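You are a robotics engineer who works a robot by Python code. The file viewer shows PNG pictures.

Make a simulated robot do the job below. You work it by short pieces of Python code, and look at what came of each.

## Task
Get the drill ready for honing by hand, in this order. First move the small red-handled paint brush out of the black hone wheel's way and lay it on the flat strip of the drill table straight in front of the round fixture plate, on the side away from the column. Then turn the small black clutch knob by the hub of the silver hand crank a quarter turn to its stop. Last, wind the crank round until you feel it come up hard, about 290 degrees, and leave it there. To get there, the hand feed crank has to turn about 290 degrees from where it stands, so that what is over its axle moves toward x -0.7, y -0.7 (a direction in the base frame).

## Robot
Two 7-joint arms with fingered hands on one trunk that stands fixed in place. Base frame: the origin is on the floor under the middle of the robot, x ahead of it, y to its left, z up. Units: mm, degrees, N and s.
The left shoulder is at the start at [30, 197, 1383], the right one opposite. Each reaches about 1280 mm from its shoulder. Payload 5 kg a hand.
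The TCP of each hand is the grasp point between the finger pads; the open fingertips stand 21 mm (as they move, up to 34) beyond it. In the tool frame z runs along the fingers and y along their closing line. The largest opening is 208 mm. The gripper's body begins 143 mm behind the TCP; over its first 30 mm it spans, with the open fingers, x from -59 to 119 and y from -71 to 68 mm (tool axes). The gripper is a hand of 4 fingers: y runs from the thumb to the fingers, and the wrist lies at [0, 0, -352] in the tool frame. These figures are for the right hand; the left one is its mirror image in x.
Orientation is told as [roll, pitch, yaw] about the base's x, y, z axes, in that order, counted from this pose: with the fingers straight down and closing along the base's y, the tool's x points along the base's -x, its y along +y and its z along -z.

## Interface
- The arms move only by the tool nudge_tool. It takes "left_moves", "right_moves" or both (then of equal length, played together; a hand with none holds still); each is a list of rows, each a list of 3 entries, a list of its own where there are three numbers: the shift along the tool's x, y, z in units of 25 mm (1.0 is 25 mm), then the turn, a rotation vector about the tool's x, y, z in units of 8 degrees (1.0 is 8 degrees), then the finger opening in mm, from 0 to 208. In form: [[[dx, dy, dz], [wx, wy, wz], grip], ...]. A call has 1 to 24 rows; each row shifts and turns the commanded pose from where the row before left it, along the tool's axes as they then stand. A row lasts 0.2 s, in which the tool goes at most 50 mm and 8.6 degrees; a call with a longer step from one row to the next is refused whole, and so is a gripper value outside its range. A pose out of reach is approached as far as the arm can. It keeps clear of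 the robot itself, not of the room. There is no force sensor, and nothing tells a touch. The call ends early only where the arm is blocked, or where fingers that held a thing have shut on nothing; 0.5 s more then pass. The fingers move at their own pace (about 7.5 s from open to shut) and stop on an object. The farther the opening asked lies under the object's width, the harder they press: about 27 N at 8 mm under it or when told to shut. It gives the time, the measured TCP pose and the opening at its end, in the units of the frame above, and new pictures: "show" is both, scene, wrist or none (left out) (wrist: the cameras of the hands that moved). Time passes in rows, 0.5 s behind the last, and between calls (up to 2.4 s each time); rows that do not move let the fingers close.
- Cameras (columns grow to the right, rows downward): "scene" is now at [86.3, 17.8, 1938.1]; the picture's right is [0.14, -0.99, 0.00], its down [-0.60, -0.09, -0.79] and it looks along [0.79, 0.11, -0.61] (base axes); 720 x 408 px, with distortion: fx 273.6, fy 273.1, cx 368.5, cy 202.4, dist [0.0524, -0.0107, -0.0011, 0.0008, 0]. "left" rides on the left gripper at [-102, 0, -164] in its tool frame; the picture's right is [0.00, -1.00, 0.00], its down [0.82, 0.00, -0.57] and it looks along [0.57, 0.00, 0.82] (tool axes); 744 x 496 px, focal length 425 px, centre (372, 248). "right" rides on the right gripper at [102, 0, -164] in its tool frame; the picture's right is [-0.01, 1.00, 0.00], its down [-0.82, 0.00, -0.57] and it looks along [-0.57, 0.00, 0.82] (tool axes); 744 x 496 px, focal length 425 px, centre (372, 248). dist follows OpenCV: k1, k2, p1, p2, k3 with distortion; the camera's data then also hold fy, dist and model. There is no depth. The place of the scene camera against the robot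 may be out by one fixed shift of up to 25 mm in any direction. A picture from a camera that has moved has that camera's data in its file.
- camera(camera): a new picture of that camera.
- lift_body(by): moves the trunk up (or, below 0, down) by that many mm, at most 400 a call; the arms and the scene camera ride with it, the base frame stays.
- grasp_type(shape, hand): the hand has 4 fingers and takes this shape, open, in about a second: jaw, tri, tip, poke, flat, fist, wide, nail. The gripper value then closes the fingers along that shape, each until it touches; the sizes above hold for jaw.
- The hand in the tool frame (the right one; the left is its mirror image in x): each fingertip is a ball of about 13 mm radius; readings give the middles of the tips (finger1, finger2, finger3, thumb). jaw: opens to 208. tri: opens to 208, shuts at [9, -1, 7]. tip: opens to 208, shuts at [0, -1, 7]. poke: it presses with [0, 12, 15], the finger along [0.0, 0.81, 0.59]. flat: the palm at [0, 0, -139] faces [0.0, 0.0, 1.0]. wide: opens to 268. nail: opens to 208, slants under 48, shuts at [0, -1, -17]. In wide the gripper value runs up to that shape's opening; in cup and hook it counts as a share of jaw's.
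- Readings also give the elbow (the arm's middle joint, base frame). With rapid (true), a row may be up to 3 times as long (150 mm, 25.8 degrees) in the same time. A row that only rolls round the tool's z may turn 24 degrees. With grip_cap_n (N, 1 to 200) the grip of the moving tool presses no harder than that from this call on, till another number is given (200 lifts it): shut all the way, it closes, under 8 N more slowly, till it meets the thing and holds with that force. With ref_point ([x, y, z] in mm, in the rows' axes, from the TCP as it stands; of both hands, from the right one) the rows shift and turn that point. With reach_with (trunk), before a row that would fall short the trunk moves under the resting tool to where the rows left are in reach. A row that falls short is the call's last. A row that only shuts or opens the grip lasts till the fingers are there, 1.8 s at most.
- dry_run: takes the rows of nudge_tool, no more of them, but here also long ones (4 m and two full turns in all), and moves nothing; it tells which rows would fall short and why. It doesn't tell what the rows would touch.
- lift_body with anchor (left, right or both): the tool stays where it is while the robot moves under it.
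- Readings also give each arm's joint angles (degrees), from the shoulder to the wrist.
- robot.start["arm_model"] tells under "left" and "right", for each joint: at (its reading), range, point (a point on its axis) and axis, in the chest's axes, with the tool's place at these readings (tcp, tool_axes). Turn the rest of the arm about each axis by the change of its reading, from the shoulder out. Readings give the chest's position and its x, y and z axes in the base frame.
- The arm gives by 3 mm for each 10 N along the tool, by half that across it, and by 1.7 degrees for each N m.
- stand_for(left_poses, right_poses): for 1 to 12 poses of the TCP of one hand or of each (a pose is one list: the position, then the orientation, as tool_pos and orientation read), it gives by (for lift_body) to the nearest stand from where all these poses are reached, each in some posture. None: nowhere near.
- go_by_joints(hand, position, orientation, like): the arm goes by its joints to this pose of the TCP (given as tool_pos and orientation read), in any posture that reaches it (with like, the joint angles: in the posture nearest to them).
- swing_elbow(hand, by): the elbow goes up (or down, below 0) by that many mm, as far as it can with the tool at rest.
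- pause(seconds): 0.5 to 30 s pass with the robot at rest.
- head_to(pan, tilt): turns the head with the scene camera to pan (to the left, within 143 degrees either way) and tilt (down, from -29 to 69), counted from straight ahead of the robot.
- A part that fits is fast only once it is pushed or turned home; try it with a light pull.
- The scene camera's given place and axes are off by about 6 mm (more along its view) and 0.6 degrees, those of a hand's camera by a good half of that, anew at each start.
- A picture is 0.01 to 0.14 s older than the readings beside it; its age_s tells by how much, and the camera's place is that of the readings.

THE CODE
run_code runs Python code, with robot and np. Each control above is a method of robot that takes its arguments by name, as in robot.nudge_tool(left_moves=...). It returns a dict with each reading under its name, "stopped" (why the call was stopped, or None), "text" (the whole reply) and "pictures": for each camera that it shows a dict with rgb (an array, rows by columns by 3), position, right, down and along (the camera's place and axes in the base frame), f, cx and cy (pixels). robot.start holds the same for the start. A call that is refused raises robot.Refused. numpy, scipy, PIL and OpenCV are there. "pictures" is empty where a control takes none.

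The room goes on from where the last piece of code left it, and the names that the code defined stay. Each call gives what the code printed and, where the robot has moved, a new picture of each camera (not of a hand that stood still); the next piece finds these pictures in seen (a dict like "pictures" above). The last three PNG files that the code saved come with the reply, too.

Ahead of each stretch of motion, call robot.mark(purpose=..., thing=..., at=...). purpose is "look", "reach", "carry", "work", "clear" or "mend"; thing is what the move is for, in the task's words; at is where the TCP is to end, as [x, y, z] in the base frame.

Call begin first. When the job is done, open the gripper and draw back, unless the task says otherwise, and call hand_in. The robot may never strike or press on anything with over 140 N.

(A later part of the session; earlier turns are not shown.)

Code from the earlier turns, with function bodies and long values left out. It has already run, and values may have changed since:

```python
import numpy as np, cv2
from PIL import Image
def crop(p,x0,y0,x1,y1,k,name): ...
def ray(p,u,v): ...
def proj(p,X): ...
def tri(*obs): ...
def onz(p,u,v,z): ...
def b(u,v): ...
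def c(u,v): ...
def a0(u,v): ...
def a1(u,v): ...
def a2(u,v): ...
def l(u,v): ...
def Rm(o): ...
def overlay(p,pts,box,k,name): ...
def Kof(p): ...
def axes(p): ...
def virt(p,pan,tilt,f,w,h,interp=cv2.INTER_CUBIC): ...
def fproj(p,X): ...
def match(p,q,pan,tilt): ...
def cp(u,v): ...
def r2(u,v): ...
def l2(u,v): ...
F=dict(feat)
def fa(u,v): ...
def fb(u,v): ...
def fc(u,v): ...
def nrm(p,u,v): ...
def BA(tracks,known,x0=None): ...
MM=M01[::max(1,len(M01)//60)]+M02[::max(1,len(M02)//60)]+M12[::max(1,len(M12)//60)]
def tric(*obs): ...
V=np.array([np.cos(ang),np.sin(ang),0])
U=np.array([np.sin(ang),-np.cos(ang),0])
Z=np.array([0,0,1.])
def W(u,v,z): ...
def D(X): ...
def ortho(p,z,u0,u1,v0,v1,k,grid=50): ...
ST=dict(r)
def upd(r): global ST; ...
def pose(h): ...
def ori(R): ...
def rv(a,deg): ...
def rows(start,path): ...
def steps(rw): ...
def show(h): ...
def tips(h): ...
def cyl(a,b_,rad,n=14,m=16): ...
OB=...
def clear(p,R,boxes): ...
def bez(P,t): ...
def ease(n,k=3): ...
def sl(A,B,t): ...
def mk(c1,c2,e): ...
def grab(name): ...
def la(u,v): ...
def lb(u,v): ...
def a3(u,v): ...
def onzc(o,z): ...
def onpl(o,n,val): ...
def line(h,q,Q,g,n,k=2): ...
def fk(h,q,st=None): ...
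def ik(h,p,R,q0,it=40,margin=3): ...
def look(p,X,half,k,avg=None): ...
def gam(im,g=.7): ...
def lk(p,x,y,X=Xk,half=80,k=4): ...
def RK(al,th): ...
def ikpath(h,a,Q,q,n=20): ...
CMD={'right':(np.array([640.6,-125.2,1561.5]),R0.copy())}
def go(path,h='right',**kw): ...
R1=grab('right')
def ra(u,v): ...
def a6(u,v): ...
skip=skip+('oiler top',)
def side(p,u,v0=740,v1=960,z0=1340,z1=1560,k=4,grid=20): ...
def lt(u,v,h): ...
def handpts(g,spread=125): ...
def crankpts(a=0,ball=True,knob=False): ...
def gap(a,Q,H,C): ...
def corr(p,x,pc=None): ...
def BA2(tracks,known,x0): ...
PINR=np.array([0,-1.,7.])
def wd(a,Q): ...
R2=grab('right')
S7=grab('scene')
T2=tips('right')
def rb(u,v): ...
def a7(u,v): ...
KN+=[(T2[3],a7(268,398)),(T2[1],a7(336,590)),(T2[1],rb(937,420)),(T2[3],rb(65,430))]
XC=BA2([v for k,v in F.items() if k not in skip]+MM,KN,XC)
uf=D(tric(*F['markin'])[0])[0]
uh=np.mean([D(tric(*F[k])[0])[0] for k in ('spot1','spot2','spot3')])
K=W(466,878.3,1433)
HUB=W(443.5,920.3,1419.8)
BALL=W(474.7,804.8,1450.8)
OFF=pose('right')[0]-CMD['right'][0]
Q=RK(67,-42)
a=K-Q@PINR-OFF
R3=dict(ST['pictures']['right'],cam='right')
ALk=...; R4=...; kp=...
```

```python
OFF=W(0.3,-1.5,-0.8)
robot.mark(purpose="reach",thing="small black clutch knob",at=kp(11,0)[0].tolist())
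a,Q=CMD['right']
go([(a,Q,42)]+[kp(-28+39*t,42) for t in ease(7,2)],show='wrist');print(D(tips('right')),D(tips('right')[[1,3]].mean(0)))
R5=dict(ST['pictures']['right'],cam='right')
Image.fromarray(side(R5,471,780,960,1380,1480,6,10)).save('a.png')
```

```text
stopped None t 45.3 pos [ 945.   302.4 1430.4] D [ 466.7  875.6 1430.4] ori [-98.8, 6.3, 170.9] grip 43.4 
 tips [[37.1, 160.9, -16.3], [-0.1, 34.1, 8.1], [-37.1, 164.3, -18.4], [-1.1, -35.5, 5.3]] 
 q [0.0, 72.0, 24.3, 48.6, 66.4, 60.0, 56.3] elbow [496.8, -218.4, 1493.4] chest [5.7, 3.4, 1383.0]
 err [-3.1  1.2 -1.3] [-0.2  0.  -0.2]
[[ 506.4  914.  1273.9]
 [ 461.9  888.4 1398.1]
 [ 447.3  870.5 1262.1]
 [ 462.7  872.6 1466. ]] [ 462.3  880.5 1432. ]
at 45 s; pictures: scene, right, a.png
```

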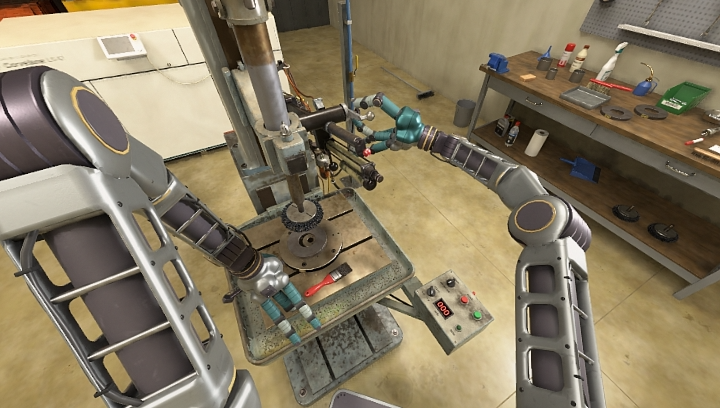

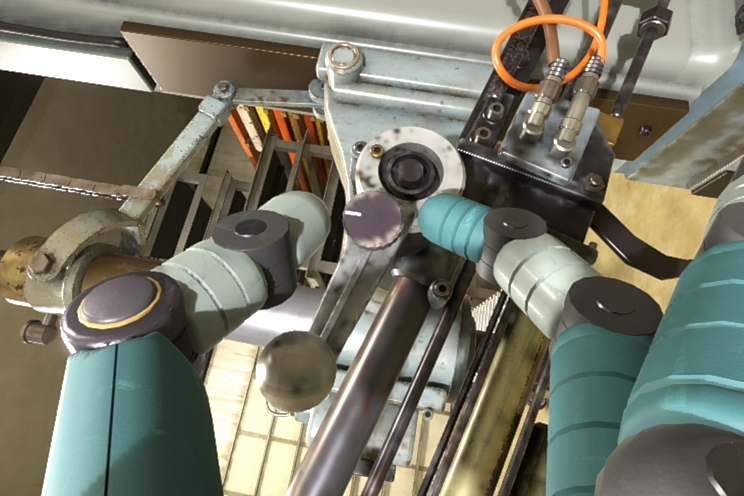

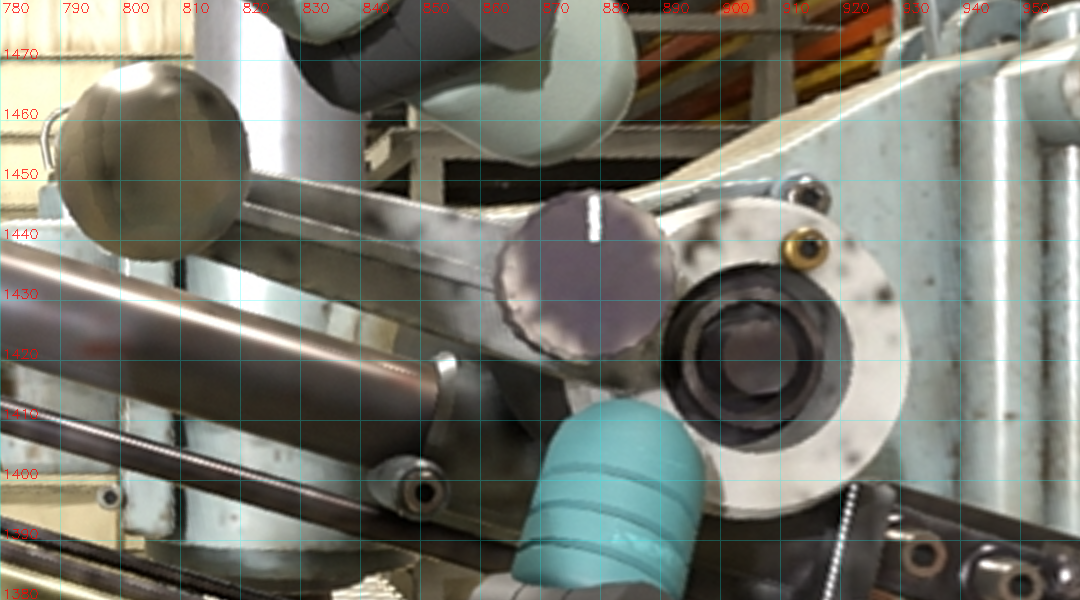

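```python
K=W(466,878.6,1433.4)
def kp(th,g):
    Q=RK(ALk(th),th);f=np.clip((11-th)/53,0,1);off=W(-3.2,1.2,-1.3)*(1-f)+W(-1.0,0.4,-1.1)*f
    return (K-Q@PINR-off,Q,g)
go([kp(11,36),kp(11,0)],grip_cap_n=20,show='wrist');print(D(tips('right')[[1,3]].mean(0)))
R6=dict(ST['pictures']['right'],cam='right')
if 22<ST['right_grip_width']<31:
    robot.mark(purpose="work",thing="small black clutch knob",at=kp(-42,0)[0].tolist())
    go([kp(11-53*t,0) for t in ease(11,2)],show='wrist');print(D(tips('right')[[1,3]].mean(0)))
    R7=dict(ST['pictures']['right'],cam='right')
    Image.fromarray(np.vstack([side(P_,471,780,960,1380,1480,6,10) for P_ in (R6,R7)])).save('a.png')
```

```text
stopped None t 47.1 pos [ 947.   296.4 1432.1] D [ 472.3  872.7 1432.1] ori [-98.8, 6.3, 170.9] grip 27.1 
 tips [[36.6, 142.4, -2.6], [0.1, 25.5, 7.0], [-37.2, 144.1, -3.6], [-0.4, -24.9, 4.9]] 
 q [0.3, 71.8, 24.2, 48.7, 66.3, 60.2, 56.4] elbow [497.5, -219.0, 1494.5] chest [5.4, 3.5, 1383.1]
 err [-1.   0.7 -0.5] [-0.2  0.  -0.2]
[ 468.7  877.4 1432.7]
stopped None t 49.8 pos [ 944.6  300.2 1438.4] D [ 467.9  873.8 1438.4] ori [-50.2, -15.2, 153.0] grip 26.7 
 tips [[37.5, 123.5, 6.2], [0.1, 25.5, 7.0], [-37.5, 123.7, 6.1], [-0.4, -24.9, 4.9]] 
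 q [-22.9, 64.6, -11.4, 29.2, 37.5, 67.0, 132.6] elbow [449.1, -96.1, 1596.0] chest [5.6, 4.1, 1383.1]
 err [-1.8  1.   0.3] [-0.1 -0.  -0.3]
[ 465.5  877.6 1434.5]
at 50 s; pictures: scene, right, a.png
```

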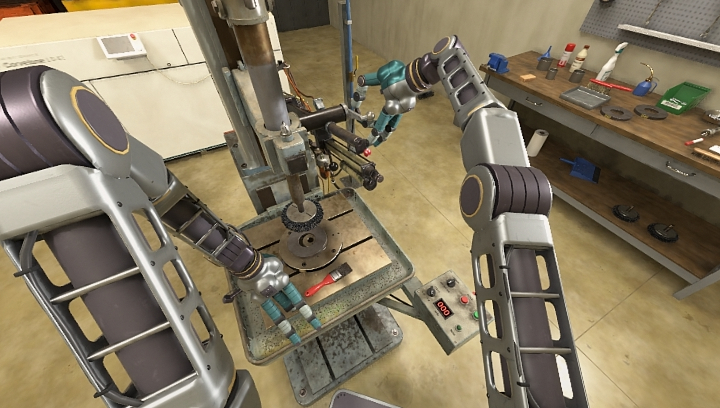

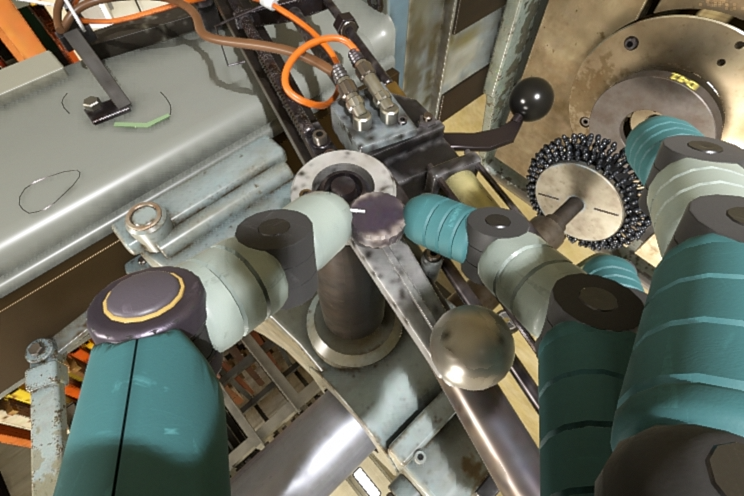

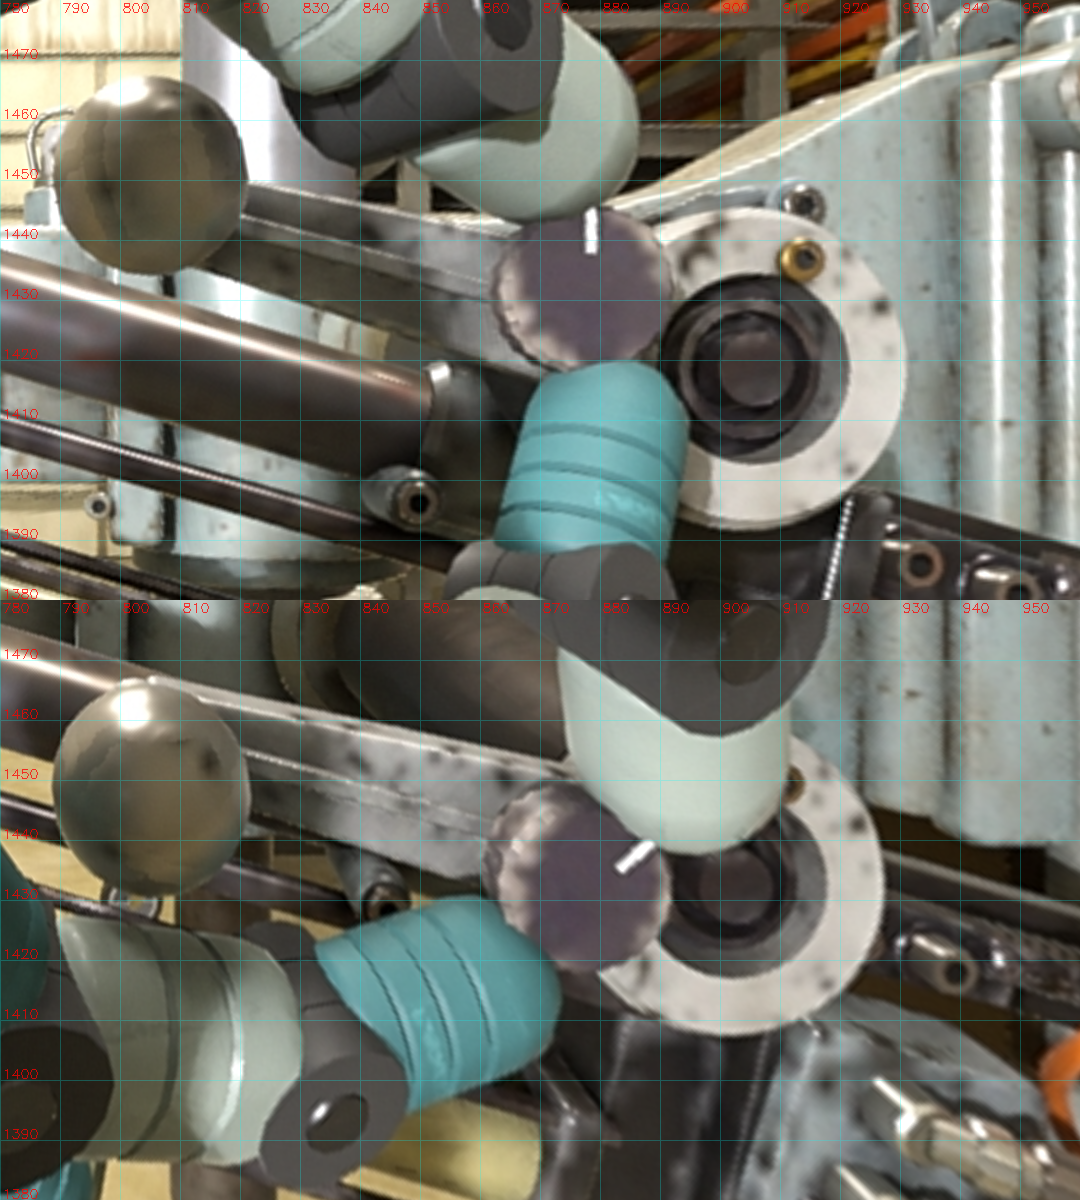

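```python
def kp(th,g):
    Q=RK(ALk(th),th);f=np.clip((11-th)/53,0,1);off=W(-2.2,1.0,-.6)*(1-f)+W(-1.4,0.7,0)*f
    return (K-Q@PINR-off,Q,g)
robot.mark(purpose="reach",thing="small black clutch knob",at=kp(8,0)[0].tolist())
a,Q=CMD['right']
go([(a,Q,42)]+[kp(-42+50*t,42) for t in ease(8,2)]+[kp(8,0)],show='wrist');print(D(tips('right')[[1,3]].mean(0)))
R8=dict(ST['pictures']['right'],cam='right')
Image.fromarray(side(R8,471,780,960,1380,1480,6,10)).save('a.png')
if 22<ST['right_grip_width']<31:
    robot.mark(purpose="work",thing="small black clutch knob",at=kp(-39,0)[0].tolist())
    go([kp(8-47*t,0) for t in ease(11,2.5)],show='wrist');print(D(tips('right')[[1,3]].mean(0)))
    R9=dict(ST['pictures']['right'],cam='right')
    Image.fromarray(np.vstack([side(P_,471,780,960,1380,1480,6,10) for P_ in (R8,R9)])).save('a.png')
```

```text
stopped None t 54.3 pos [ 946.4  297.2 1431.1] D [ 471.3  872.9 1431.1] ori [-96.3, 4.6, 170.7] grip 24.3 
 tips [[37.3, 146.0, -5.9], [-0.6, 22.5, 8.3], [-36.4, 144.6, -3.7], [0.3, -27.4, 4.6]] 
 q [0.3, 70.3, 24.3, 50.3, 64.7, 58.1, 59.2] elbow [491.9, -226.1, 1506.9] chest [6.0, 3.0, 1381.0]
 err [-0.9  0.8 -1.1] [-0.2 -0.1 -0.1]
[ 467.4  877.7 1434.2]
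stopped None t 56.8 pos [ 944.6  297.6 1436. ] D [ 469.7  871.9 1436. ] ori [-53.2, -14.8, 155.0] grip 24.0 
 tips [[37.8, 123.8, 6.0], [-0.6, 24.1, 9.3], [-37.1, 124.2, 6.3], [0.3, -27.4, 4.6]] 
 q [-21.6, 62.1, -8.3, 35.5, 38.8, 63.2, 127.2] elbow [445.6, -114.8, 1611.8] chest [6.3, 3.1, 1381.9]
 err [-0.6 -0.4 -0.7] [-0.3 -0.1  0.2]
[ 466.7  877.8 1433.3]
at 57 s; pictures: scene, right, a.png
```

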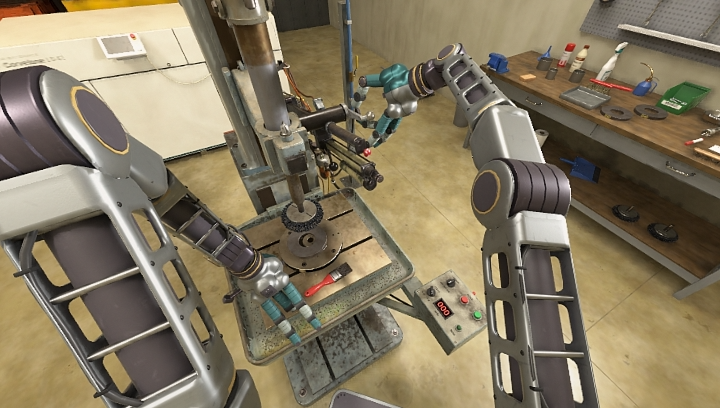

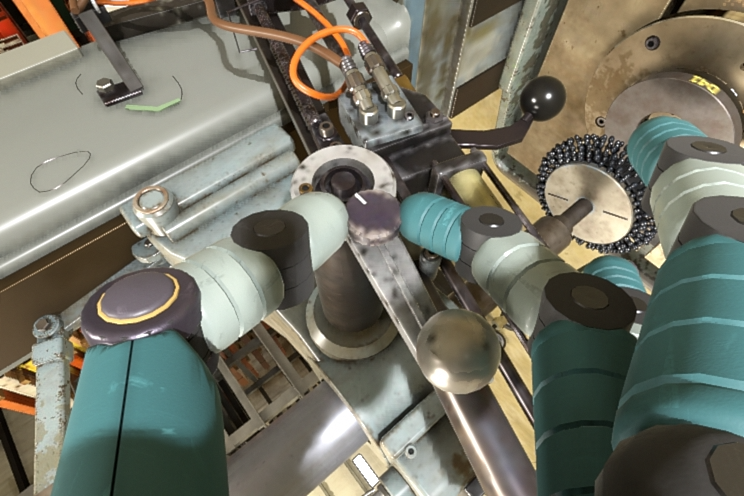

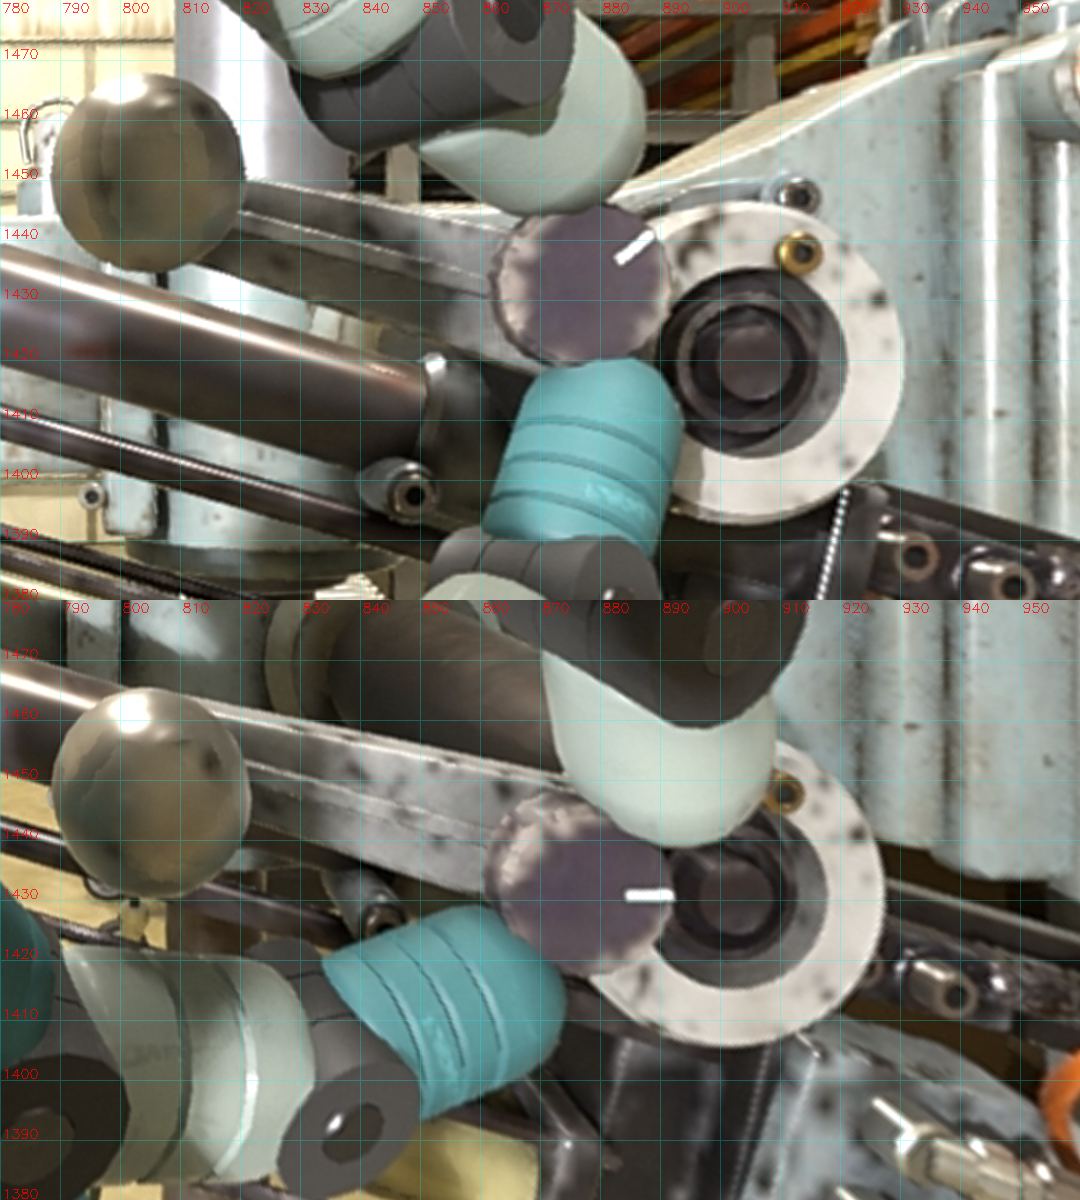

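```python
for o in [((R2,361,124),(R5,531,128)),((R2,388,116),(R5,567,143)),((R2,337,72),(R5,556,70)),((R2,356,60),(R5,593,68))]:
    X,e=tric(*o);print(D(X),e)
g=np.stack(np.meshgrid(np.arange(300,500,3),np.arange(950,1200,3),np.arange(1200,1450,3),indexing='ij'),-1).reshape(-1,3).astype(float)
Xg=g@np.stack([U,V,Z]);ok=np.ones(len(g),bool)
for P_ in (R2,R4,R5,R9):
    im=P_['rgb'].astype(int);m=((im[...,0]>200)&(im[...,0]-im[...,2]>110)&(im[...,0]-im[...,1]>60)).astype('uint8');m=cv2.dilate(m,np.ones((3,3)))
    q=np.round(fproj(corr(P_,XC),Xg)).astype(int);ins=(q[:,0]>=0)&(q[:,0]<744)&(q[:,1]>=0)&(q[:,1]<496);v_=np.zeros(len(g),bool);v_[ins]=m[q[ins,1],q[ins,0]]>0;ok&=v_
print('hose',ok.sum(),g[ok].min(0),g[ok].max(0));hose=np.c_[Xg[ok][::4],np.ones(len(Xg[ok][::4]))*2]
OB['cyl']=cyl((360,555,1412),(360,930,1325),40,20);OB['lever']=cyl((362,640,1455),(358,890,1410),28);OB['tube']=cyl((200,920,1420),(430,920,1420),30);OB['block']=cyl((360,930,1335),(360,1050,1320),55,6)
ob=np.vstack([OB[k] for k in ('cyl','disc','lever','tube','block')]);ob=np.vstack([np.c_[ob,np.zeros(len(ob))],hose])
UA=rv(Z,-0.4)@U
def ballat(ph): return HUB+rv(UA,ph)@(BALL-HUB)
H=handpts(31)
phs=np.arange(0,301,20)
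for al in (74,78):
  print('alpha',al,phs)
  for th in (-30,-20,-10,0,10,20):
    o=[]
    for ph in phs:
        Q=RK(al,th);a=ballat(ph)-Q@PINR;Cc=crankpts(ph,False,True)
        o.append('%3d/%2d/%2d'%(wd(a,Q),gap(a,Q,H,Cc[-28:]),gap(a,Q,H,ob)))
    print('%3d'%th,' '.join(o))
```

```text
[ 399.8  991.7 1342.5] [3.1 3.1]
[ 392.9  989.4 1314.6] [2.9 2.9]
[ 425.2 1023.6 1336.5] [0.9 0.9]
[ 420.2 1032.8 1310.2] [2.3 2.3]
hose 2390 [ 312.  971. 1254.] [ 498. 1199. 1389.]
alpha 74 [  0  20  40  60  80 100 120 140 160 180 200 220 240 260 280 300]
-30 789/45/30 774/35/47 774/26/57 787/18/61 813/ 7/52 846/-2/43 883/-1/14 918/11/-16 948/28/ 3 970/15/-7 981/ 5/-9 982/-4/ 7 971/-11/ 0 950/-14/ 0 920/20/23 885/32/40
-20 754/50/32 742/40/50 744/30/62 760/22/63 786/13/58 820/ 1/47 856/-2/25 890/ 3/-9 919/21/ 0 939/22/-5 948/10/-13 946/ 0/12 934/-11/ 0 911/-9/ 4 881/ 0/ 4 846/28/40
-10 729/50/33 720/45/51 725/35/62 744/26/62 772/18/61 807/ 7/49 842/-2/35 875/-1/-2 901/11/-3 919/28/-2 926/15/-10 922/ 5/ 8 907/-4/ 5 883/-11/ 1 852/-15/ 0 817/20/23
  0 717/46/33 711/50/50 720/40/62 741/30/62 771/22/61 806/13/51 841/ 2/41 873/-2/ 4 897/ 3/-8 912/21/ 1 917/22/-8 910/10/-6 893/ 0/10 867/-11/ 0 835/-10/ 4 799/ 0/ 4
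 10 718/41/31 716/50/49 728/45/62 752/35/62 784/26/61 819/18/53 854/ 8/45 884/-1/ 8 906/-1/-15 919/11/ 4 920/28/-3 911/15/-13 892/ 5/-1 864/-5/ 7 830/-11/ 1 794/-15/ 0
 20 733/36/30 734/46/46 749/50/58 775/40/62 808/30/61 844/22/55 879/13/47 907/ 2/12 928/-2/-15 938/ 3/ 8 937/21/ 0 925/22/-13 904/10/-13 874/ 0/12 839/-11/ 0 803/-10/ 3
alpha 78 [  0  20  40  60  80 100 120 140 160 180 200 220 240 260 280 300]
-30 773/45/29 758/35/43 757/26/49 771/18/50 797/ 7/50 830/-4/40 867/-4/15 903/ 9/-15 933/18/ 2 955/ 7/-7 967/ 0/-8 968/-8/ 4 957/-13/-1 936/-14/ 0 906/18/21 871/32/39
-20 737/50/31 724/40/47 726/30/50 742/22/51 769/13/51 803/ 0/44 840/-5/26 874/ 0/-8 903/19/ 0 923/14/-5 933/ 3/-14 931/-4/ 8 919/-12/ 0 896/-11/ 2 866/-2/ 2 830/28/39
-10 711/50/33 702/45/50 707/35/50 725/26/50 754/18/51 789/ 7/49 825/-4/36 858/-4/-1 885/ 9/-4 903/18/-3 910/ 7/-10 906/ 0/ 9 891/-8/ 4 867/-13/-1 836/-14/ 0 800/18/21
  0 698/46/32 693/50/50 701/40/50 722/30/51 753/22/53 789/13/50 824/ 0/41 856/-5/ 4 881/ 0/-8 896/19/ 1 900/14/-10 894/ 3/-3 877/-4/ 8 850/-12/ 0 817/-11/ 2 782/-2/ 2
 10 700/41/30 697/50/49 710/45/51 734/35/57 766/26/61 802/18/53 837/ 7/45 867/-4/ 8 890/-4/-15 903/ 9/ 4 904/18/-5 895/ 7/-11 875/ 0/-3 847/-8/ 5 813/-13/ 0 777/-15/ 0
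 20 715/36/29 716/46/45 731/50/56 758/40/62 792/30/61 828/22/55 863/13/47 892/ 0/12 912/-5/-14 923/ 0/ 8 922/19/ 0 910/14/-13 887/ 3/-13 857/-4/ 8 822/-12/ 0 786/-11/ 1
at 57 s; pictures: none, as the robot has not moved
```

```python
def rect(pa,pb,X,f,w,h):
    ca,cb=corr(pa,XC),corr(pb,XC);ri=cb['position']-ca['position'];B=np.linalg.norm(ri);ri/=B
    al=X-(ca['position']+cb['position'])/2;al-=ri*(al@ri);al/=np.linalg.norm(al);do=np.cross(al,ri);out=[];cams=[]
    for c_ in (ca,cb):
        v=X-c_['position'];cx=w/2-f*(v@ri)/(v@al)
        uu,vv=np.meshgrid(np.arange(w),np.arange(h));Dd=al+((uu-cx)/f)[...,None]*ri+((vv-h/2)/f)[...,None]*do
        q=fproj(c_,Dd.reshape(-1,3)*100+c_['position']).reshape(h,w,2).astype('float32')
        out.append(cv2.remap(np.asarray(c_['rgb']).astype('uint8'),q[...,0],q[...,1],cv2.INTER_CUBIC));cams.append(dict(position=c_['position'],right=ri,down=do,along=al,f=f,cx=cx,cy=h/2))
    return out,cams
o,RC=rect(R2,R5,W(420,1030,1335),1500,750,900)
Image.fromarray(np.hstack(o)).save('a.png')
```

```text
at 57 s; pictures: a.png
```

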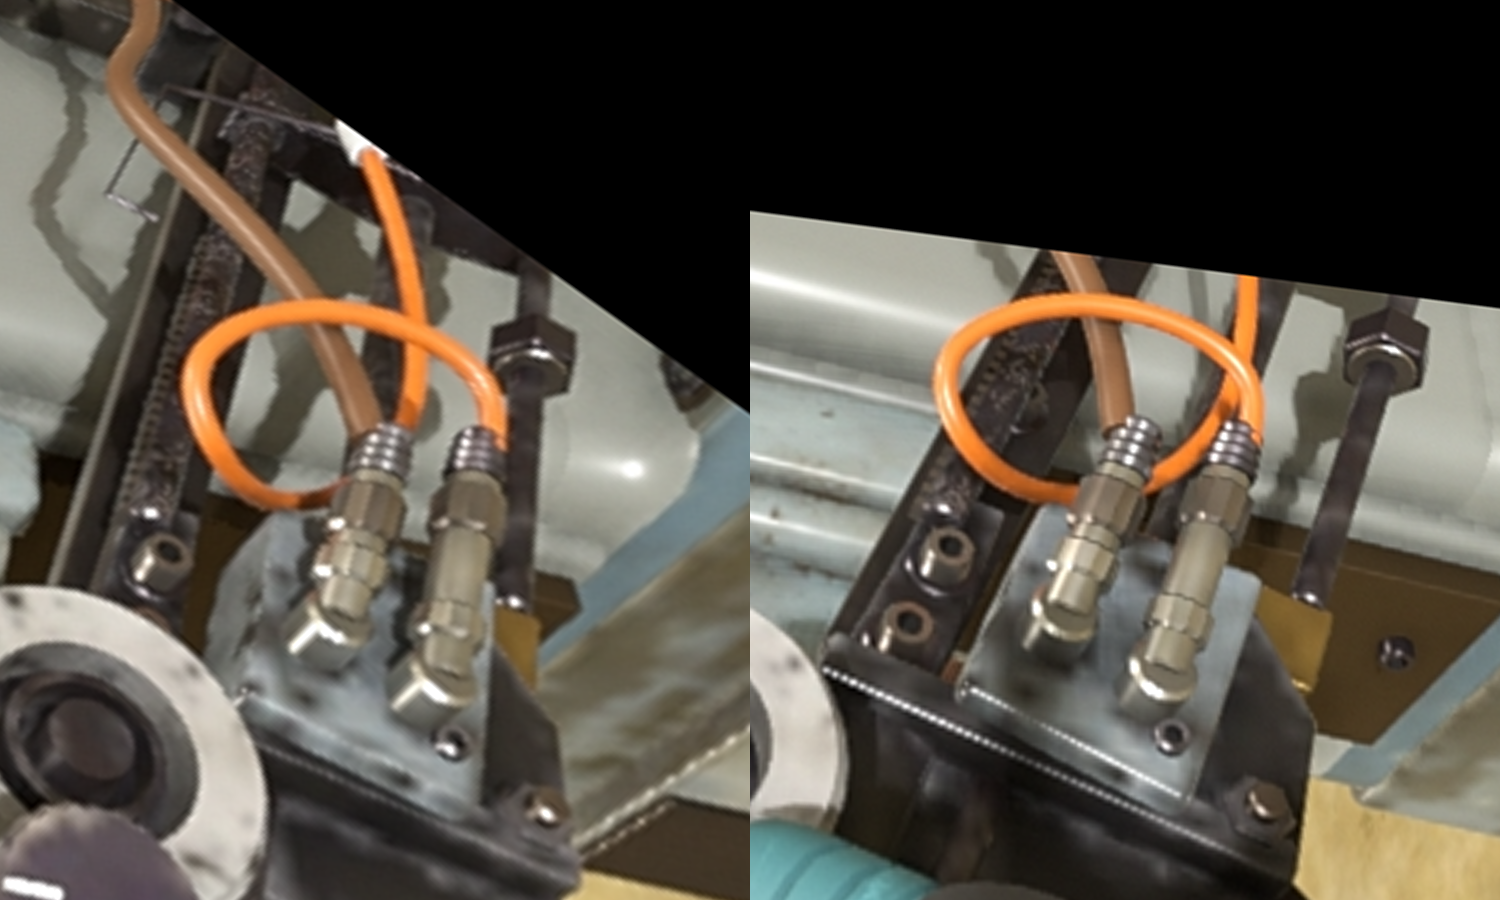

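```python
hp={'f1a':(325,1052,640),'f1b':(380,1130,445),'f2a':(430,1155,690),'f2b':(476,1237,445),'o1':(490,1248,400),'o2':(452,1211,350),'o3':(315,1085,309),'o4':(215,965,345),'o5':(196,947,390),'o6':(212,965,450),'o7':(290,1055,497),'o8':(413,1230,400),'b1':(360,1114,400),'b2':(300,1085,280),'blk':(451,1170,740)}
HP={k:tri((RC[0],a,y),(RC[1],b_-750,y))[0] for k,(a,b_,y) in hp.items()}
for k in HP: print(k,D(HP[k]))
def chain(ks,rad): return [[*(HP[ks[i]]+(HP[ks[i+1]]-HP[ks[i]])*t),rad] for i in range(len(ks)-1) for t in np.linspace(0,1,5)]
hose=np.array(chain(['f1a','f1b'],9)+chain(['f2a','f2b'],9)+chain(['f2b','o1','o2','o3','o4','o5','o6','o7','o8'],4)+chain(['f1b','b1','b2'],5))
OB['block']=cyl((345,930,1335),(345,1030,1320),50,6)
ob=np.vstack([OB[k] for k in ('cyl','disc','lever','tube','block')]);ob=ob[ob@U>370];ob=np.vstack([np.c_[ob,np.zeros(len(ob))],hose])
def RC_(al,th,ro): return RK(al,th)@rv(Z,-ro)
print('y',D(RC_(75,0,15)[:,1])*100)
for du in (4,):
 for ro in (-8,0,8,14,20):
  print('ro',ro,phs)
  for th in (-12,0,12):
    o=[]
    for ph in phs:
        for al in range(60,90):
            Q=RC_(al,th,ro);a=ballat(ph)+du*U-Q@PINR
            if wd(a,Q)<=916:break
        Cc=crankpts(ph,False,True)
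        o.append('%2d:%3d/%2d/%2d'%(al,gap(a,Q,H,Cc[-12:]),gap(a,Q,H,Cc[:-12]),gap(a,Q,H,ob)))
    print('%3d'%th,' '.join(o[3:]))
```

```text
f1a [ 403.2  987.2 1344.9]
f1b [ 420.9 1031.  1334.2]
f2a [ 402.1  981.4 1321.9]
f2b [ 419.9 1040.  1308.4]
o1 [ 428.5 1046.1 1309.1]
o2 [ 433.5 1053.9 1319.6]
o3 [ 427.6 1064.  1347.5]
o4 [ 427.4 1042.6 1374.7]
o5 [ 419.7 1035.3 1376.1]
o6 [ 411.  1027.1 1368.9]
o7 [ 401.4 1028.3 1345. ]
o8 [ 391.1 1085.3 1295.8]
b1 [ 424.4 1040.  1339.2]
b2 [ 423.5 1079.1 1346.3]
blk [ 399.5  971.9 1317.8]
y [ 25.    6.7 -96.6]
ro -8 [  0  20  40  60  80 100 120 140 160 180 200 220 240 260 280 300]
-12 60: 26/16/68 60: 20/15/66 60: 16/16/64 61: 13/16/62 67: 14/15/50 72: 23/15/37 76: 38/15/24 78: 20/ 0/-2 77:  0/-10/ 1 74: -5/-14/-7 68: -1/-13/ 0 62: 12/ 0/-1 60: 26/ 9/33
  0 60: 30/15/68 60: 23/16/68 60: 19/16/66 60: 14/16/63 66: 12/16/50 71: 15/15/36 74: 28/15/23 75: 34/15/-8 73: 12/ 3/-1 70:  0/-8/ 3 65: -2/-11/-8 60:  3/-16/-2 60: 18/ 9/17
 12 60: 36/15/67 60: 27/16/69 60: 21/16/67 63: 16/16/64 68: 11/16/48 73: 10/16/34 76: 17/15/18 76: 35/15/-15 74: 26/10/-6 70:  6/ 1/11 64:  0/-11/ 0 60:  0/-7/ 7 60:  9/-6/-7
ro 0 [  0  20  40  60  80 100 120 140 160 180 200 220 240 260 280 300]
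-12 60: 26/13/67 60: 19/12/64 60: 12/12/60 61:  8/13/56 67:  7/15/47 72: 17/17/38 76: 34/18/37 78: 25/10/12 77:  7/ 4/15 74:  2/-2/10 69:  3/-4/ 8 62: 13/-6/ 6 60: 25/12/37
  0 60: 31/15/66 60: 23/12/65 60: 17/12/63 60: 10/12/59 66:  6/13/49 71:  8/16/39 74: 23/18/32 75: 39/18/ 6 73: 19/16/ 8 70:  7/ 7/20 65:  4/-6/ 5 60:  7/-2/12 60: 18/ 9/15
 12 60: 37/16/66 60: 28/14/66 60: 20/12/65 63: 13/12/61 69:  4/12/51 73:  2/14/38 76: 11/17/30 76: 30/18/ 0 74: 31/18/ 3 70: 15/16/14 64:  7/ 6/17 60:  4/-5/ 8 60: 10/-8/ 5
ro 8 [  0  20  40  60  80 100 120 140 160 180 200 220 240 260 280 300]
-12 60: 27/10/63 60: 19/ 8/62 60:  9/ 9/56 61:  2/ 9/50 67:  0/10/44 72: 10/13/35 76: 30/15/37 78: 30/15/28 77: 15/16/30 74: 10/15/28 69:  9/ 5/20 62: 16/ 6/20 60: 25/15/39
  0 60: 32/12/63 60: 23/ 9/62 60: 16/ 9/61 60:  6/ 9/54 66:  0/ 9/46 71:  1/12/38 74: 18/14/40 75: 39/15/20 73: 26/15/21 70: 16/16/37 65: 11/11/24 60: 12/11/25 60: 19/12/23
 12 60: 38/14/63 60: 28/11/62 60: 21/ 9/63 63: 11/ 9/57 69:  0/ 9/45 73: -4/10/39 76:  4/13/38 76: 26/15/17 74: 37/15/17 70: 22/16/23 64: 15/17/36 60: 11/ 7/21 60: 14/ 7/22
ro 14 [  0  20  40  60  80 100 120 140 160 180 200 220 240 260 280 300]
-12 60: 28/ 8/60 60: 20/ 6/59 60:  9/ 6/54 61: -1/ 6/45 67: -4/ 7/39 72:  6/10/33 76: 27/12/34 78: 35/13/39 77: 21/13/41 74: 15/14/41 69: 14/16/32 62: 19/17/33 60: 26/16/43
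  0 60: 33/10/60 60: 24/ 7/59 60: 16/ 6/60 60:  4/ 6/50 66: -5/ 6/40 71: -4/ 9/36 74: 14/12/38 75: 36/13/32 73: 32/13/33 70: 22/14/46 65: 17/15/37 60: 16/17/35 60: 21/17/33
 12 60: 39/12/60 60: 29/ 9/60 60: 21/ 7/60 63: 11/ 6/55 69: -3/ 6/40 73: -9/ 7/33 76:  0/10/31 76: 23/12/29 74: 41/13/29 70: 28/13/33 64: 21/14/49 60: 16/16/33 60: 17/17/34
ro 20 [  0  20  40  60  80 100 120 140 160 180 200 220 240 260 280 300]
-12 60: 29/ 6/58 60: 21/ 4/56 60:  9/ 4/52 61: -4/ 3/41 67:-10/ 4/33 72:  1/ 7/29 76: 24/10/31 78: 39/10/39 77: 27/10/49 74: 21/12/55 69: 19/13/45 62: 22/15/46 60: 27/15/50
  0 60: 35/ 8/57 60: 26/ 5/57 60: 16/ 3/57 60:  3/ 4/47 66: -9/ 3/35 71:-10/ 6/29 74: 10/ 9/32 75: 33/10/38 73: 37/10/46 70: 27/11/54 65: 22/13/51 60: 20/14/46 60: 24/15/44
 12 60: 41/10/57 60: 31/ 7/57 60: 22/ 4/58 63: 11/ 3/53 69: -6/ 3/35 73:-14/ 3/27 76: -4/ 7/23 76: 20/ 9/30 74: 42/10/41 70: 33/11/44 64: 27/12/61 60: 21/13/45 60: 21/15/47
at 57 s; pictures: none, as the robot has not moved
```

```python
from scipy.interpolate import PchipInterpolator as PI
fal=PI([0,100,140,160,180,200,220,240,260,290,320],[64,64,67,72,75.5,76.5,75,72,68,65,65])
fro=PI([0,165,232,320],[-3,-3,13,13])
OFF=W(-1.2,.4,-.6);DU=3
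def cpz(ph,g,ro=None):
    Q=RC_(float(fal(ph)),0,float(fro(ph)) if ro is None else ro);return (ballat(ph)+DU*U-Q@PINR-OFF,Q,g)
def report(phl):
    for ph in phl:
        a,Q,_=cpz(ph,0);Cc=crankpts(ph,False,True);print(ph,wd(a,Q),'%d/%d/%d'%(gap(a+OFF,Q,H,Cc[-12:]),gap(a+OFF,Q,H,Cc[:-12]),gap(a+OFF,Q,H,ob)),end=' | ')
report(range(0,301,10));print()
p,R=CMD['right'];a1_,Q1,_=cpz(0,52)
path=[(p,R,48)]+[(p+(a1_-p)*t,sl(R,Q1,t),52) for t in ease(8,2)]
C=crankpts(0,True,True);gs=[round(gap(a+OFF,Q,handpts(g,160),C)) for a,Q,g in path];print(gs,steps(rows(CMD['right'],path)).max(1))
d=robot.dry_run(right_moves=rows(CMD['right'],[path[4],path[-1]]+[cpz(ph,0) for ph in range(15,301,15)]));print(d['text'][:300])
if min(gs)>=6 and 'every row is in reach' in d['text']:
    robot.mark(purpose="reach",thing="silver hand crank",at=(a1_+OFF).tolist())
    go(path);print(D(tips('right')[[1,3]].mean(0)))
```

```text
0 772 47/14/32 | 10 768 51/14/42 | 20 767 50/14/50 | 30 769 45/15/57 | 40 775 40/15/64 | 50 784 35/15/66 | 60 795 31/15/67 | 70 809 26/13/66 | 80 824 23/13/66 | 90 841 20/12/65 | 100 858 16/13/63 | 110 874 12/13/60 | 120 888 9/13/58 | 130 899 7/13/55 | 140 907 7/14/50 | 150 909 7/15/43 | 160 908 10/16/37 | 170 907 15/16/35 | 180 907 23/17/30 | 190 908 31/17/18 | 200 908 40/15/15 | 210 908 34/14/21 | 220 908 27/13/27 | 230 906 22/13/36 | 240 904 19/13/44 | 250 902 16/14/42 | 260 897 14/15/34 | 270 889 13/15/29 | 280 878 14/16/32 | 290 863 16/15/30 | 300 846 20/16/30 | 
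[8, 8, 10, 15, 19, 17, 11, 9, 8] [10.9  5.4]
every row is in reach
right fingertips at the last pose, as now bent (base frame): [[1023.0, 281.0, 1421.0], [968.0, 303.0, 1511.0], [955.0, 305.0, 1404.0], [956.0, 303.0, 1560.0]]
stopped None t 60.0 pos [ 900.   239.1 1449.9] D [ 478.5  798.9 1449.9] ori [-89.9, -3.1, 161.9] grip 51.7 
 tips [[36.8, 162.2, -16.8], [-0.2, 39.0, 8.5], [-36.4, 164.7, -19.9], [0.4, -42.0, 6.1]] 
 q [6.4, 52.4, 25.3, 79.1, 75.6, 43.7, 53.6] elbow [432.6, -314.5, 1617.5] chest [5.6, 1.9, 1381.4]
 err [-3.4  0.8 -0.5] [-0.1  0.   0.1]
[ 475.5  805.5 1451.4]
at 60 s; pictures: scene, right
```

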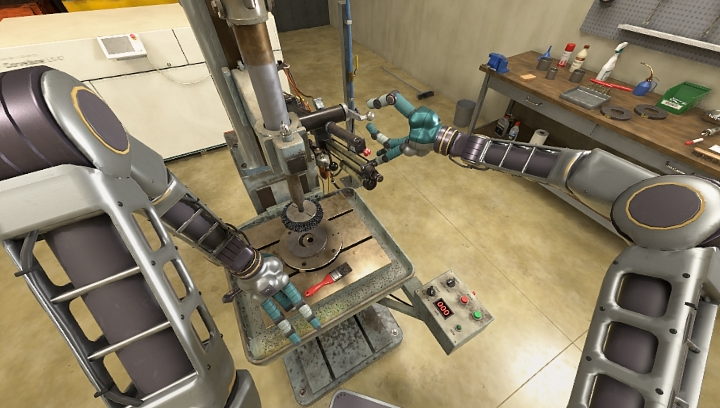

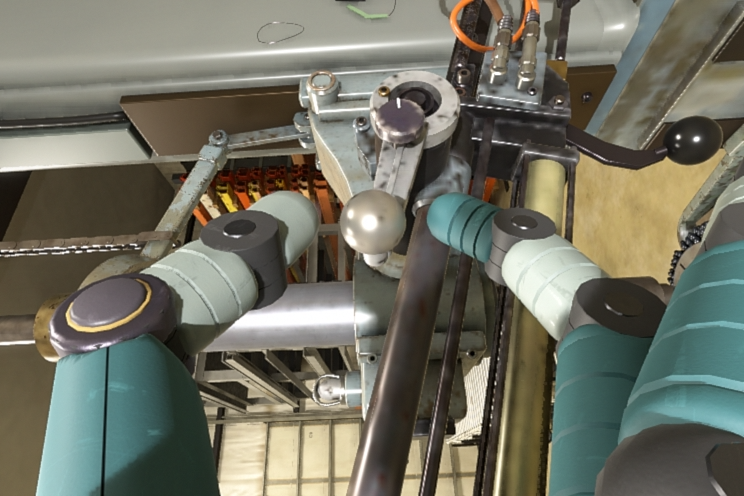

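```python
RA=grab('right');SA=grab('scene')
OFF=W(-2.4,.6,-.5)
go([cpz(0,44),cpz(0,0)],grip_cap_n=25,show='wrist');print(D(tips('right')[[1,3]].mean(0)))
RB=dict(ST['pictures']['right'],cam='right')
def ballcrop(P_): return np.array(Image.fromarray(P_['rgb']).crop((312,165,432,275)).resize((600,550),Image.LANCZOS))
if 26<ST['right_grip_width']<35:
    robot.mark(purpose="work",thing="silver hand crank",at=cpz(290,0)[0].tolist())
    go([cpz(45*t,0) for t in ease(8,2.5)],show='wrist');print(D(tips('right')[[1,3]].mean(0)),D(ballat(45)))
    RD=dict(ST['pictures']['right'],cam='right')
    Image.fromarray(np.hstack([ballcrop(RB),ballcrop(RD)])).save('a.png')
```

```text
stopped None t 62.0 pos [ 901.4  236.2 1447.3] D [ 481.6  797.8 1447.3] ori [-89.9, -3.1, 161.8] grip 28.4 
 tips [[36.6, 140.6, -1.0], [0.2, 25.7, 8.1], [-37.1, 140.9, -1.2], [0.2, -28.3, 4.9]] 
 q [6.5, 52.4, 25.3, 79.0, 75.6, 43.7, 53.8] elbow [432.6, -314.5, 1617.5] chest [5.8, 1.7, 1381.3]
 err [-1.6 -0.1 -3. ] [-0.1  0.   0. ]
[ 478.9  803.7 1448.6]
stopped None t 64.0 pos [ 909.   238.1 1362.4] D [ 485.7  804.4 1362.4] ori [-90.9, -2.8, 162.0] grip 28.5 
 tips [[37.7, 132.3, 3.1], [0.5, 22.2, 6.3], [-37.2, 137.0, 0.9], [-0.1, -27.3, 2.8]] 
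 q [8.8, 60.1, 25.7, 77.5, 76.6, 45.2, 46.0] elbow [459.0, -312.6, 1560.0] chest [3.8, 0.0, 1380.8]
 err [ 2.5 -5.3  2.7] [0.9 0.2 0.2]
[ 484.   808.6 1365. ] [ 474.8  816.6 1360.2]
at 64 s; pictures: scene, right, a.png
```

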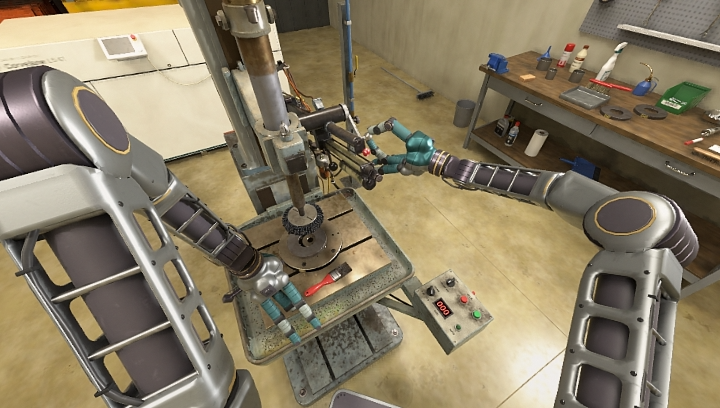

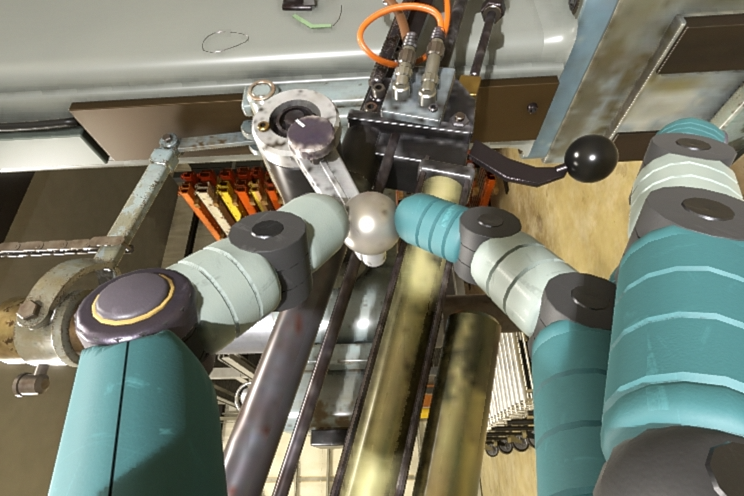

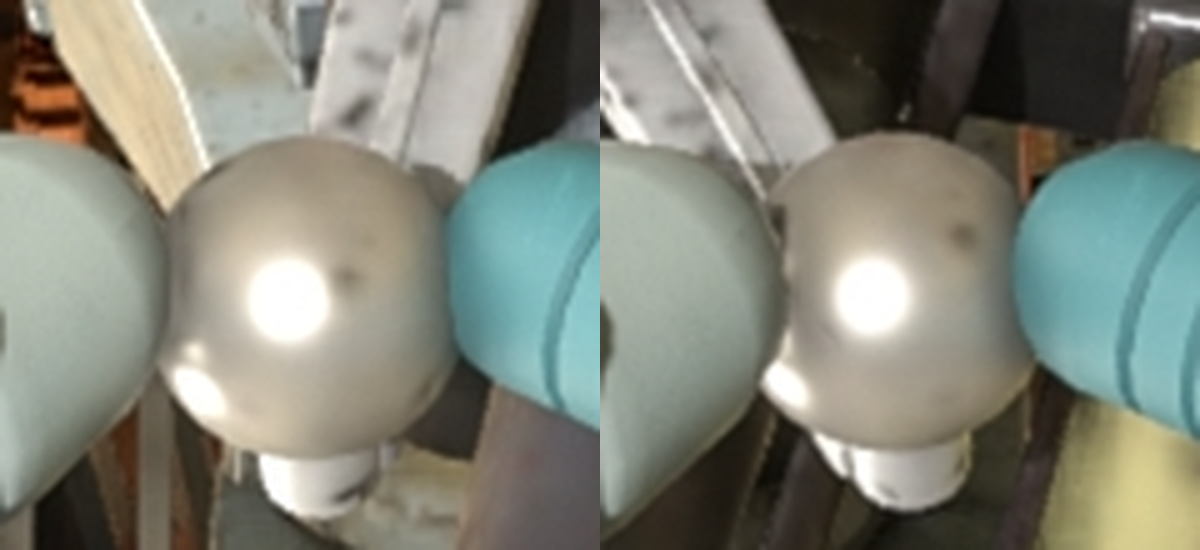

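```python
def crank_angle(P_,u,v):
    X=onpl((P_,u,v),UA,BALL@UA);e=D(X-HUB);e0=D(BALL-HUB)
    return (np.degrees(np.arctan2(e[2],e[1])-np.arctan2(e0[2],e0[1]))+20)%360-20,np.hypot(e[1],e[2])
print(crank_angle(RA,372.5,222),crank_angle(RB,312+308/5-.5,165+297/5-.5),crank_angle(RD,312+298/5-.5,165+290/5-.5))
DC=28.5
fg=PI([40,60,80,95,158,175,195,215,320],[33,27,19,16,16,24,36,42,42])
fps_t=PI([40,60,80,95,130],[98,114,128,132.5,132.5]);fps_f=PI([120,158,175,200,240,290,320],[227.5,227.5,235,255,295,342,350])
fal=PI([0,100,125,145,160,180,200,220,240,260,290,320],[64,62,62,65,69,74,76,76,75,72,69,68])
fro=PI([40,110,165,235,320],[-3,-11,-11,13,13]);fth=PI([0,220,290,320],[0,0,14,15])
def push(ph,lead=0):
    g=float(fg(ph));Q=RC_(float(fal(ph)),float(fth(ph)),float(fro(ph)));Bc=ballat(ph+lead)
    tt=np.array([0,-g/2-15,5.3]);tf=np.array([0,g/2+11,8.])
    def at(t,ps,du): ps=np.radians(float(ps));rr=np.sqrt(DC**2-du**2);return Bc+W(du,rr*np.cos(ps),rr*np.sin(ps))-Q@t
    dd=(Q@(tt-tf))@U
    aT=at(tt,fps_t(min(ph,130)),1+dd/2);aF=at(tf,fps_f(max(ph,120)),1-dd/2*np.clip((190-ph)/30,0,1))
    w_=np.clip((ph-110)/30,0,1);return (aT*(1-w_)+aF*w_-OFF,Q,g)
for ph in range(40,301,10):
    a,Q,g=push(ph);Hh=handpts(g,163);Hh[54:108,2]-=np.where(Hh[54:108,2]>-60,22,0);Cc=crankpts(ph,False,True);Bc=np.array([[*ballat(ph),15.5]])
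    print(ph,D(a),round(g),wd(a,Q),'knob %d crank %d obst %d  thumb-ball %d finger-ball %d'%(gap(a+OFF,Q,Hh,Cc[-12:]),gap(a+OFF,Q,Hh,Cc[:-12]),gap(a+OFF,Q,Hh,ob),gap(a+OFF,Q,Hh[:27],Bc),gap(a+OFF,Q,Hh[27:54],Bc)))
```

```text
(np.float64(0.40985230541014417), np.float64(120.25337597137596)) (np.float64(0.11654244721581719), np.float64(118.47580915243617)) (np.float64(42.2448737661594), np.float64(120.37653493422283))
40 [ 481.1  801.8 1366.6] 33 779 knob 43 crank 15 obst 62  thumb-ball 0 finger-ball 2
50 [ 481.1  807.9 1349. ] 30 785 knob 42 crank 16 obst 64  thumb-ball 0 finger-ball 1
60 [ 481.2  817.4 1333.4] 27 795 knob 41 crank 16 obst 66  thumb-ball 0 finger-ball 0
70 [ 481.3  829.7 1320.3] 23 806 knob 40 crank 16 obst 65  thumb-ball 0 finger-ball 0
80 [ 481.4  845.1 1310.1] 19 820 knob 38 crank 16 obst 66  thumb-ball 0 finger-ball 0
90 [ 481.5  863.2 1303.1] 16 836 knob 35 crank 15 obst 67  thumb-ball 0 finger-ball 0
100 [ 481.6  883.3 1299.5] 16 852 knob 30 crank 15 obst 67  thumb-ball 0 finger-ball 0
110 [ 481.8  904.1 1299.5] 16 869 knob 25 crank 14 obst 67  thumb-ball 0 finger-ball 0
120 [ 481.9  925.  1302.9] 16 887 knob 19 crank 13 obst 65  thumb-ball -1 finger-ball 0
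130 [ 482.   944.9 1309.9] 16 901 knob 13 crank 13 obst 61  thumb-ball -1 finger-ball 0
140 [ 482.   963.1 1320.2] 16 907 knob 10 crank 13 obst 51  thumb-ball -1 finger-ball 0
150 [ 481.8  978.8 1333.6] 16 908 knob 7 crank 13 obst 45  thumb-ball -1 finger-ball 0
160 [ 481.6  992.  1349.6] 16 905 knob 7 crank 13 obst 39  thumb-ball -1 finger-ball 0
170 [ 482.9 1003.8 1368.5] 21 902 knob 12 crank 14 obst 36  thumb-ball 0 finger-ball 0
180 [ 483.9 1013.  1389.3] 27 901 knob 20 crank 15 obst 37  thumb-ball 3 finger-ball 0
190 [ 483.6 1019.6 1411.4] 33 901 knob 30 crank 16 obst 36  thumb-ball 6 finger-ball 0
200 [ 481.2 1023.1 1433.1] 38 902 knob 35 crank 15 obst 32  thumb-ball 8 finger-ball 0
210 [ 478.4 1023.5 1454.3] 41 902 knob 27 crank 15 obst 30  thumb-ball 10 finger-ball 0
220 [ 476.1 1020.8 1473.8] 42 901 knob 21 crank 15 obst 31  thumb-ball 10 finger-ball 0
230 [ 474.8 1014.8 1492.3] 42 898 knob 17 crank 15 obst 33  thumb-ball 11 finger-ball 0
240 [ 474.6 1005.  1509.5] 42 893 knob 13 crank 15 obst 35  thumb-ball 12 finger-ball 0
250 [ 474.7  992.1 1525. ] 42 888 knob 12 crank 15 obst 36  thumb-ball 14 finger-ball 0
260 [ 474.9  976.7 1538.4] 42 883 knob 13 crank 15 obst 39  thumb-ball 17 finger-ball 0
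270 [ 475.   958.9 1549. ] 42 875 knob 13 crank 15 obst 41  thumb-ball 20 finger-ball 0
280 [ 475.   939.4 1555.9] 42 865 knob 14 crank 15 obst 40  thumb-ball 23 finger-ball 0
290 [ 475.   919.  1558.3] 42 852 knob 14 crank 14 obst 36  thumb-ball 25 finger-ball 0
300 [ 474.9  898.7 1556.3] 42 837 knob 15 crank 13 obst 36  thumb-ball 26 finger-ball 0
at 64 s; pictures: none, as the robot has not moved
```

```python
fro=PI([40,110,165,235,320],[-3,-14,-14,13,13])
path=[(CMD['right'][0],CMD['right'][1],34)]+[push(44+81*t) for t in ease(14,2.5)]
print(steps(rows(CMD['right'],path)).max(1))
d=robot.dry_run(right_moves=rows(CMD['right'],[push(ph) for ph in range(50,305,12)]));print(d['text'][:100])
if 'every row is in reach' in d['text']:
    robot.mark(purpose="work",thing="silver hand crank",at=push(290)[0].tolist())
    go(path,grip_cap_n=200);print(D(tips('right')),D(ballat(125)))
```

```text
[14.   2.1]
every row is in reach
right fingertips at the last pose, as now bent (base frame): [[1046.0, 309.0, 
stopped None t 67.9 pos [ 997.8  329.9 1296.7] D [ 485.3  932.1 1296.7] ori [-89.6, -13.8, 163.8] grip 30.9 
 tips [[37.9, 137.1, 0.9], [0.0, 25.2, 8.4], [-37.2, 125.4, 6.2], [0.1, -25.5, 1.1]] 
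 q [-3.2, 78.9, 18.3, 43.8, 68.2, 50.5, 73.8] elbow [506.8, -176.7, 1445.1] chest [7.0, 1.8, 1381.1]
 err [ 3.5 -3.  -9.3] [-0.2 -0.4  0.1]
[[ 489.   934.  1154.5]
 [ 476.2  936.6 1272.2]
 [ 424.5  905.8 1183.8]
 [ 490.2  936.2 1321.4]] [ 475.8  960.8 1307.6]
at 68 s; pictures: scene, right
```

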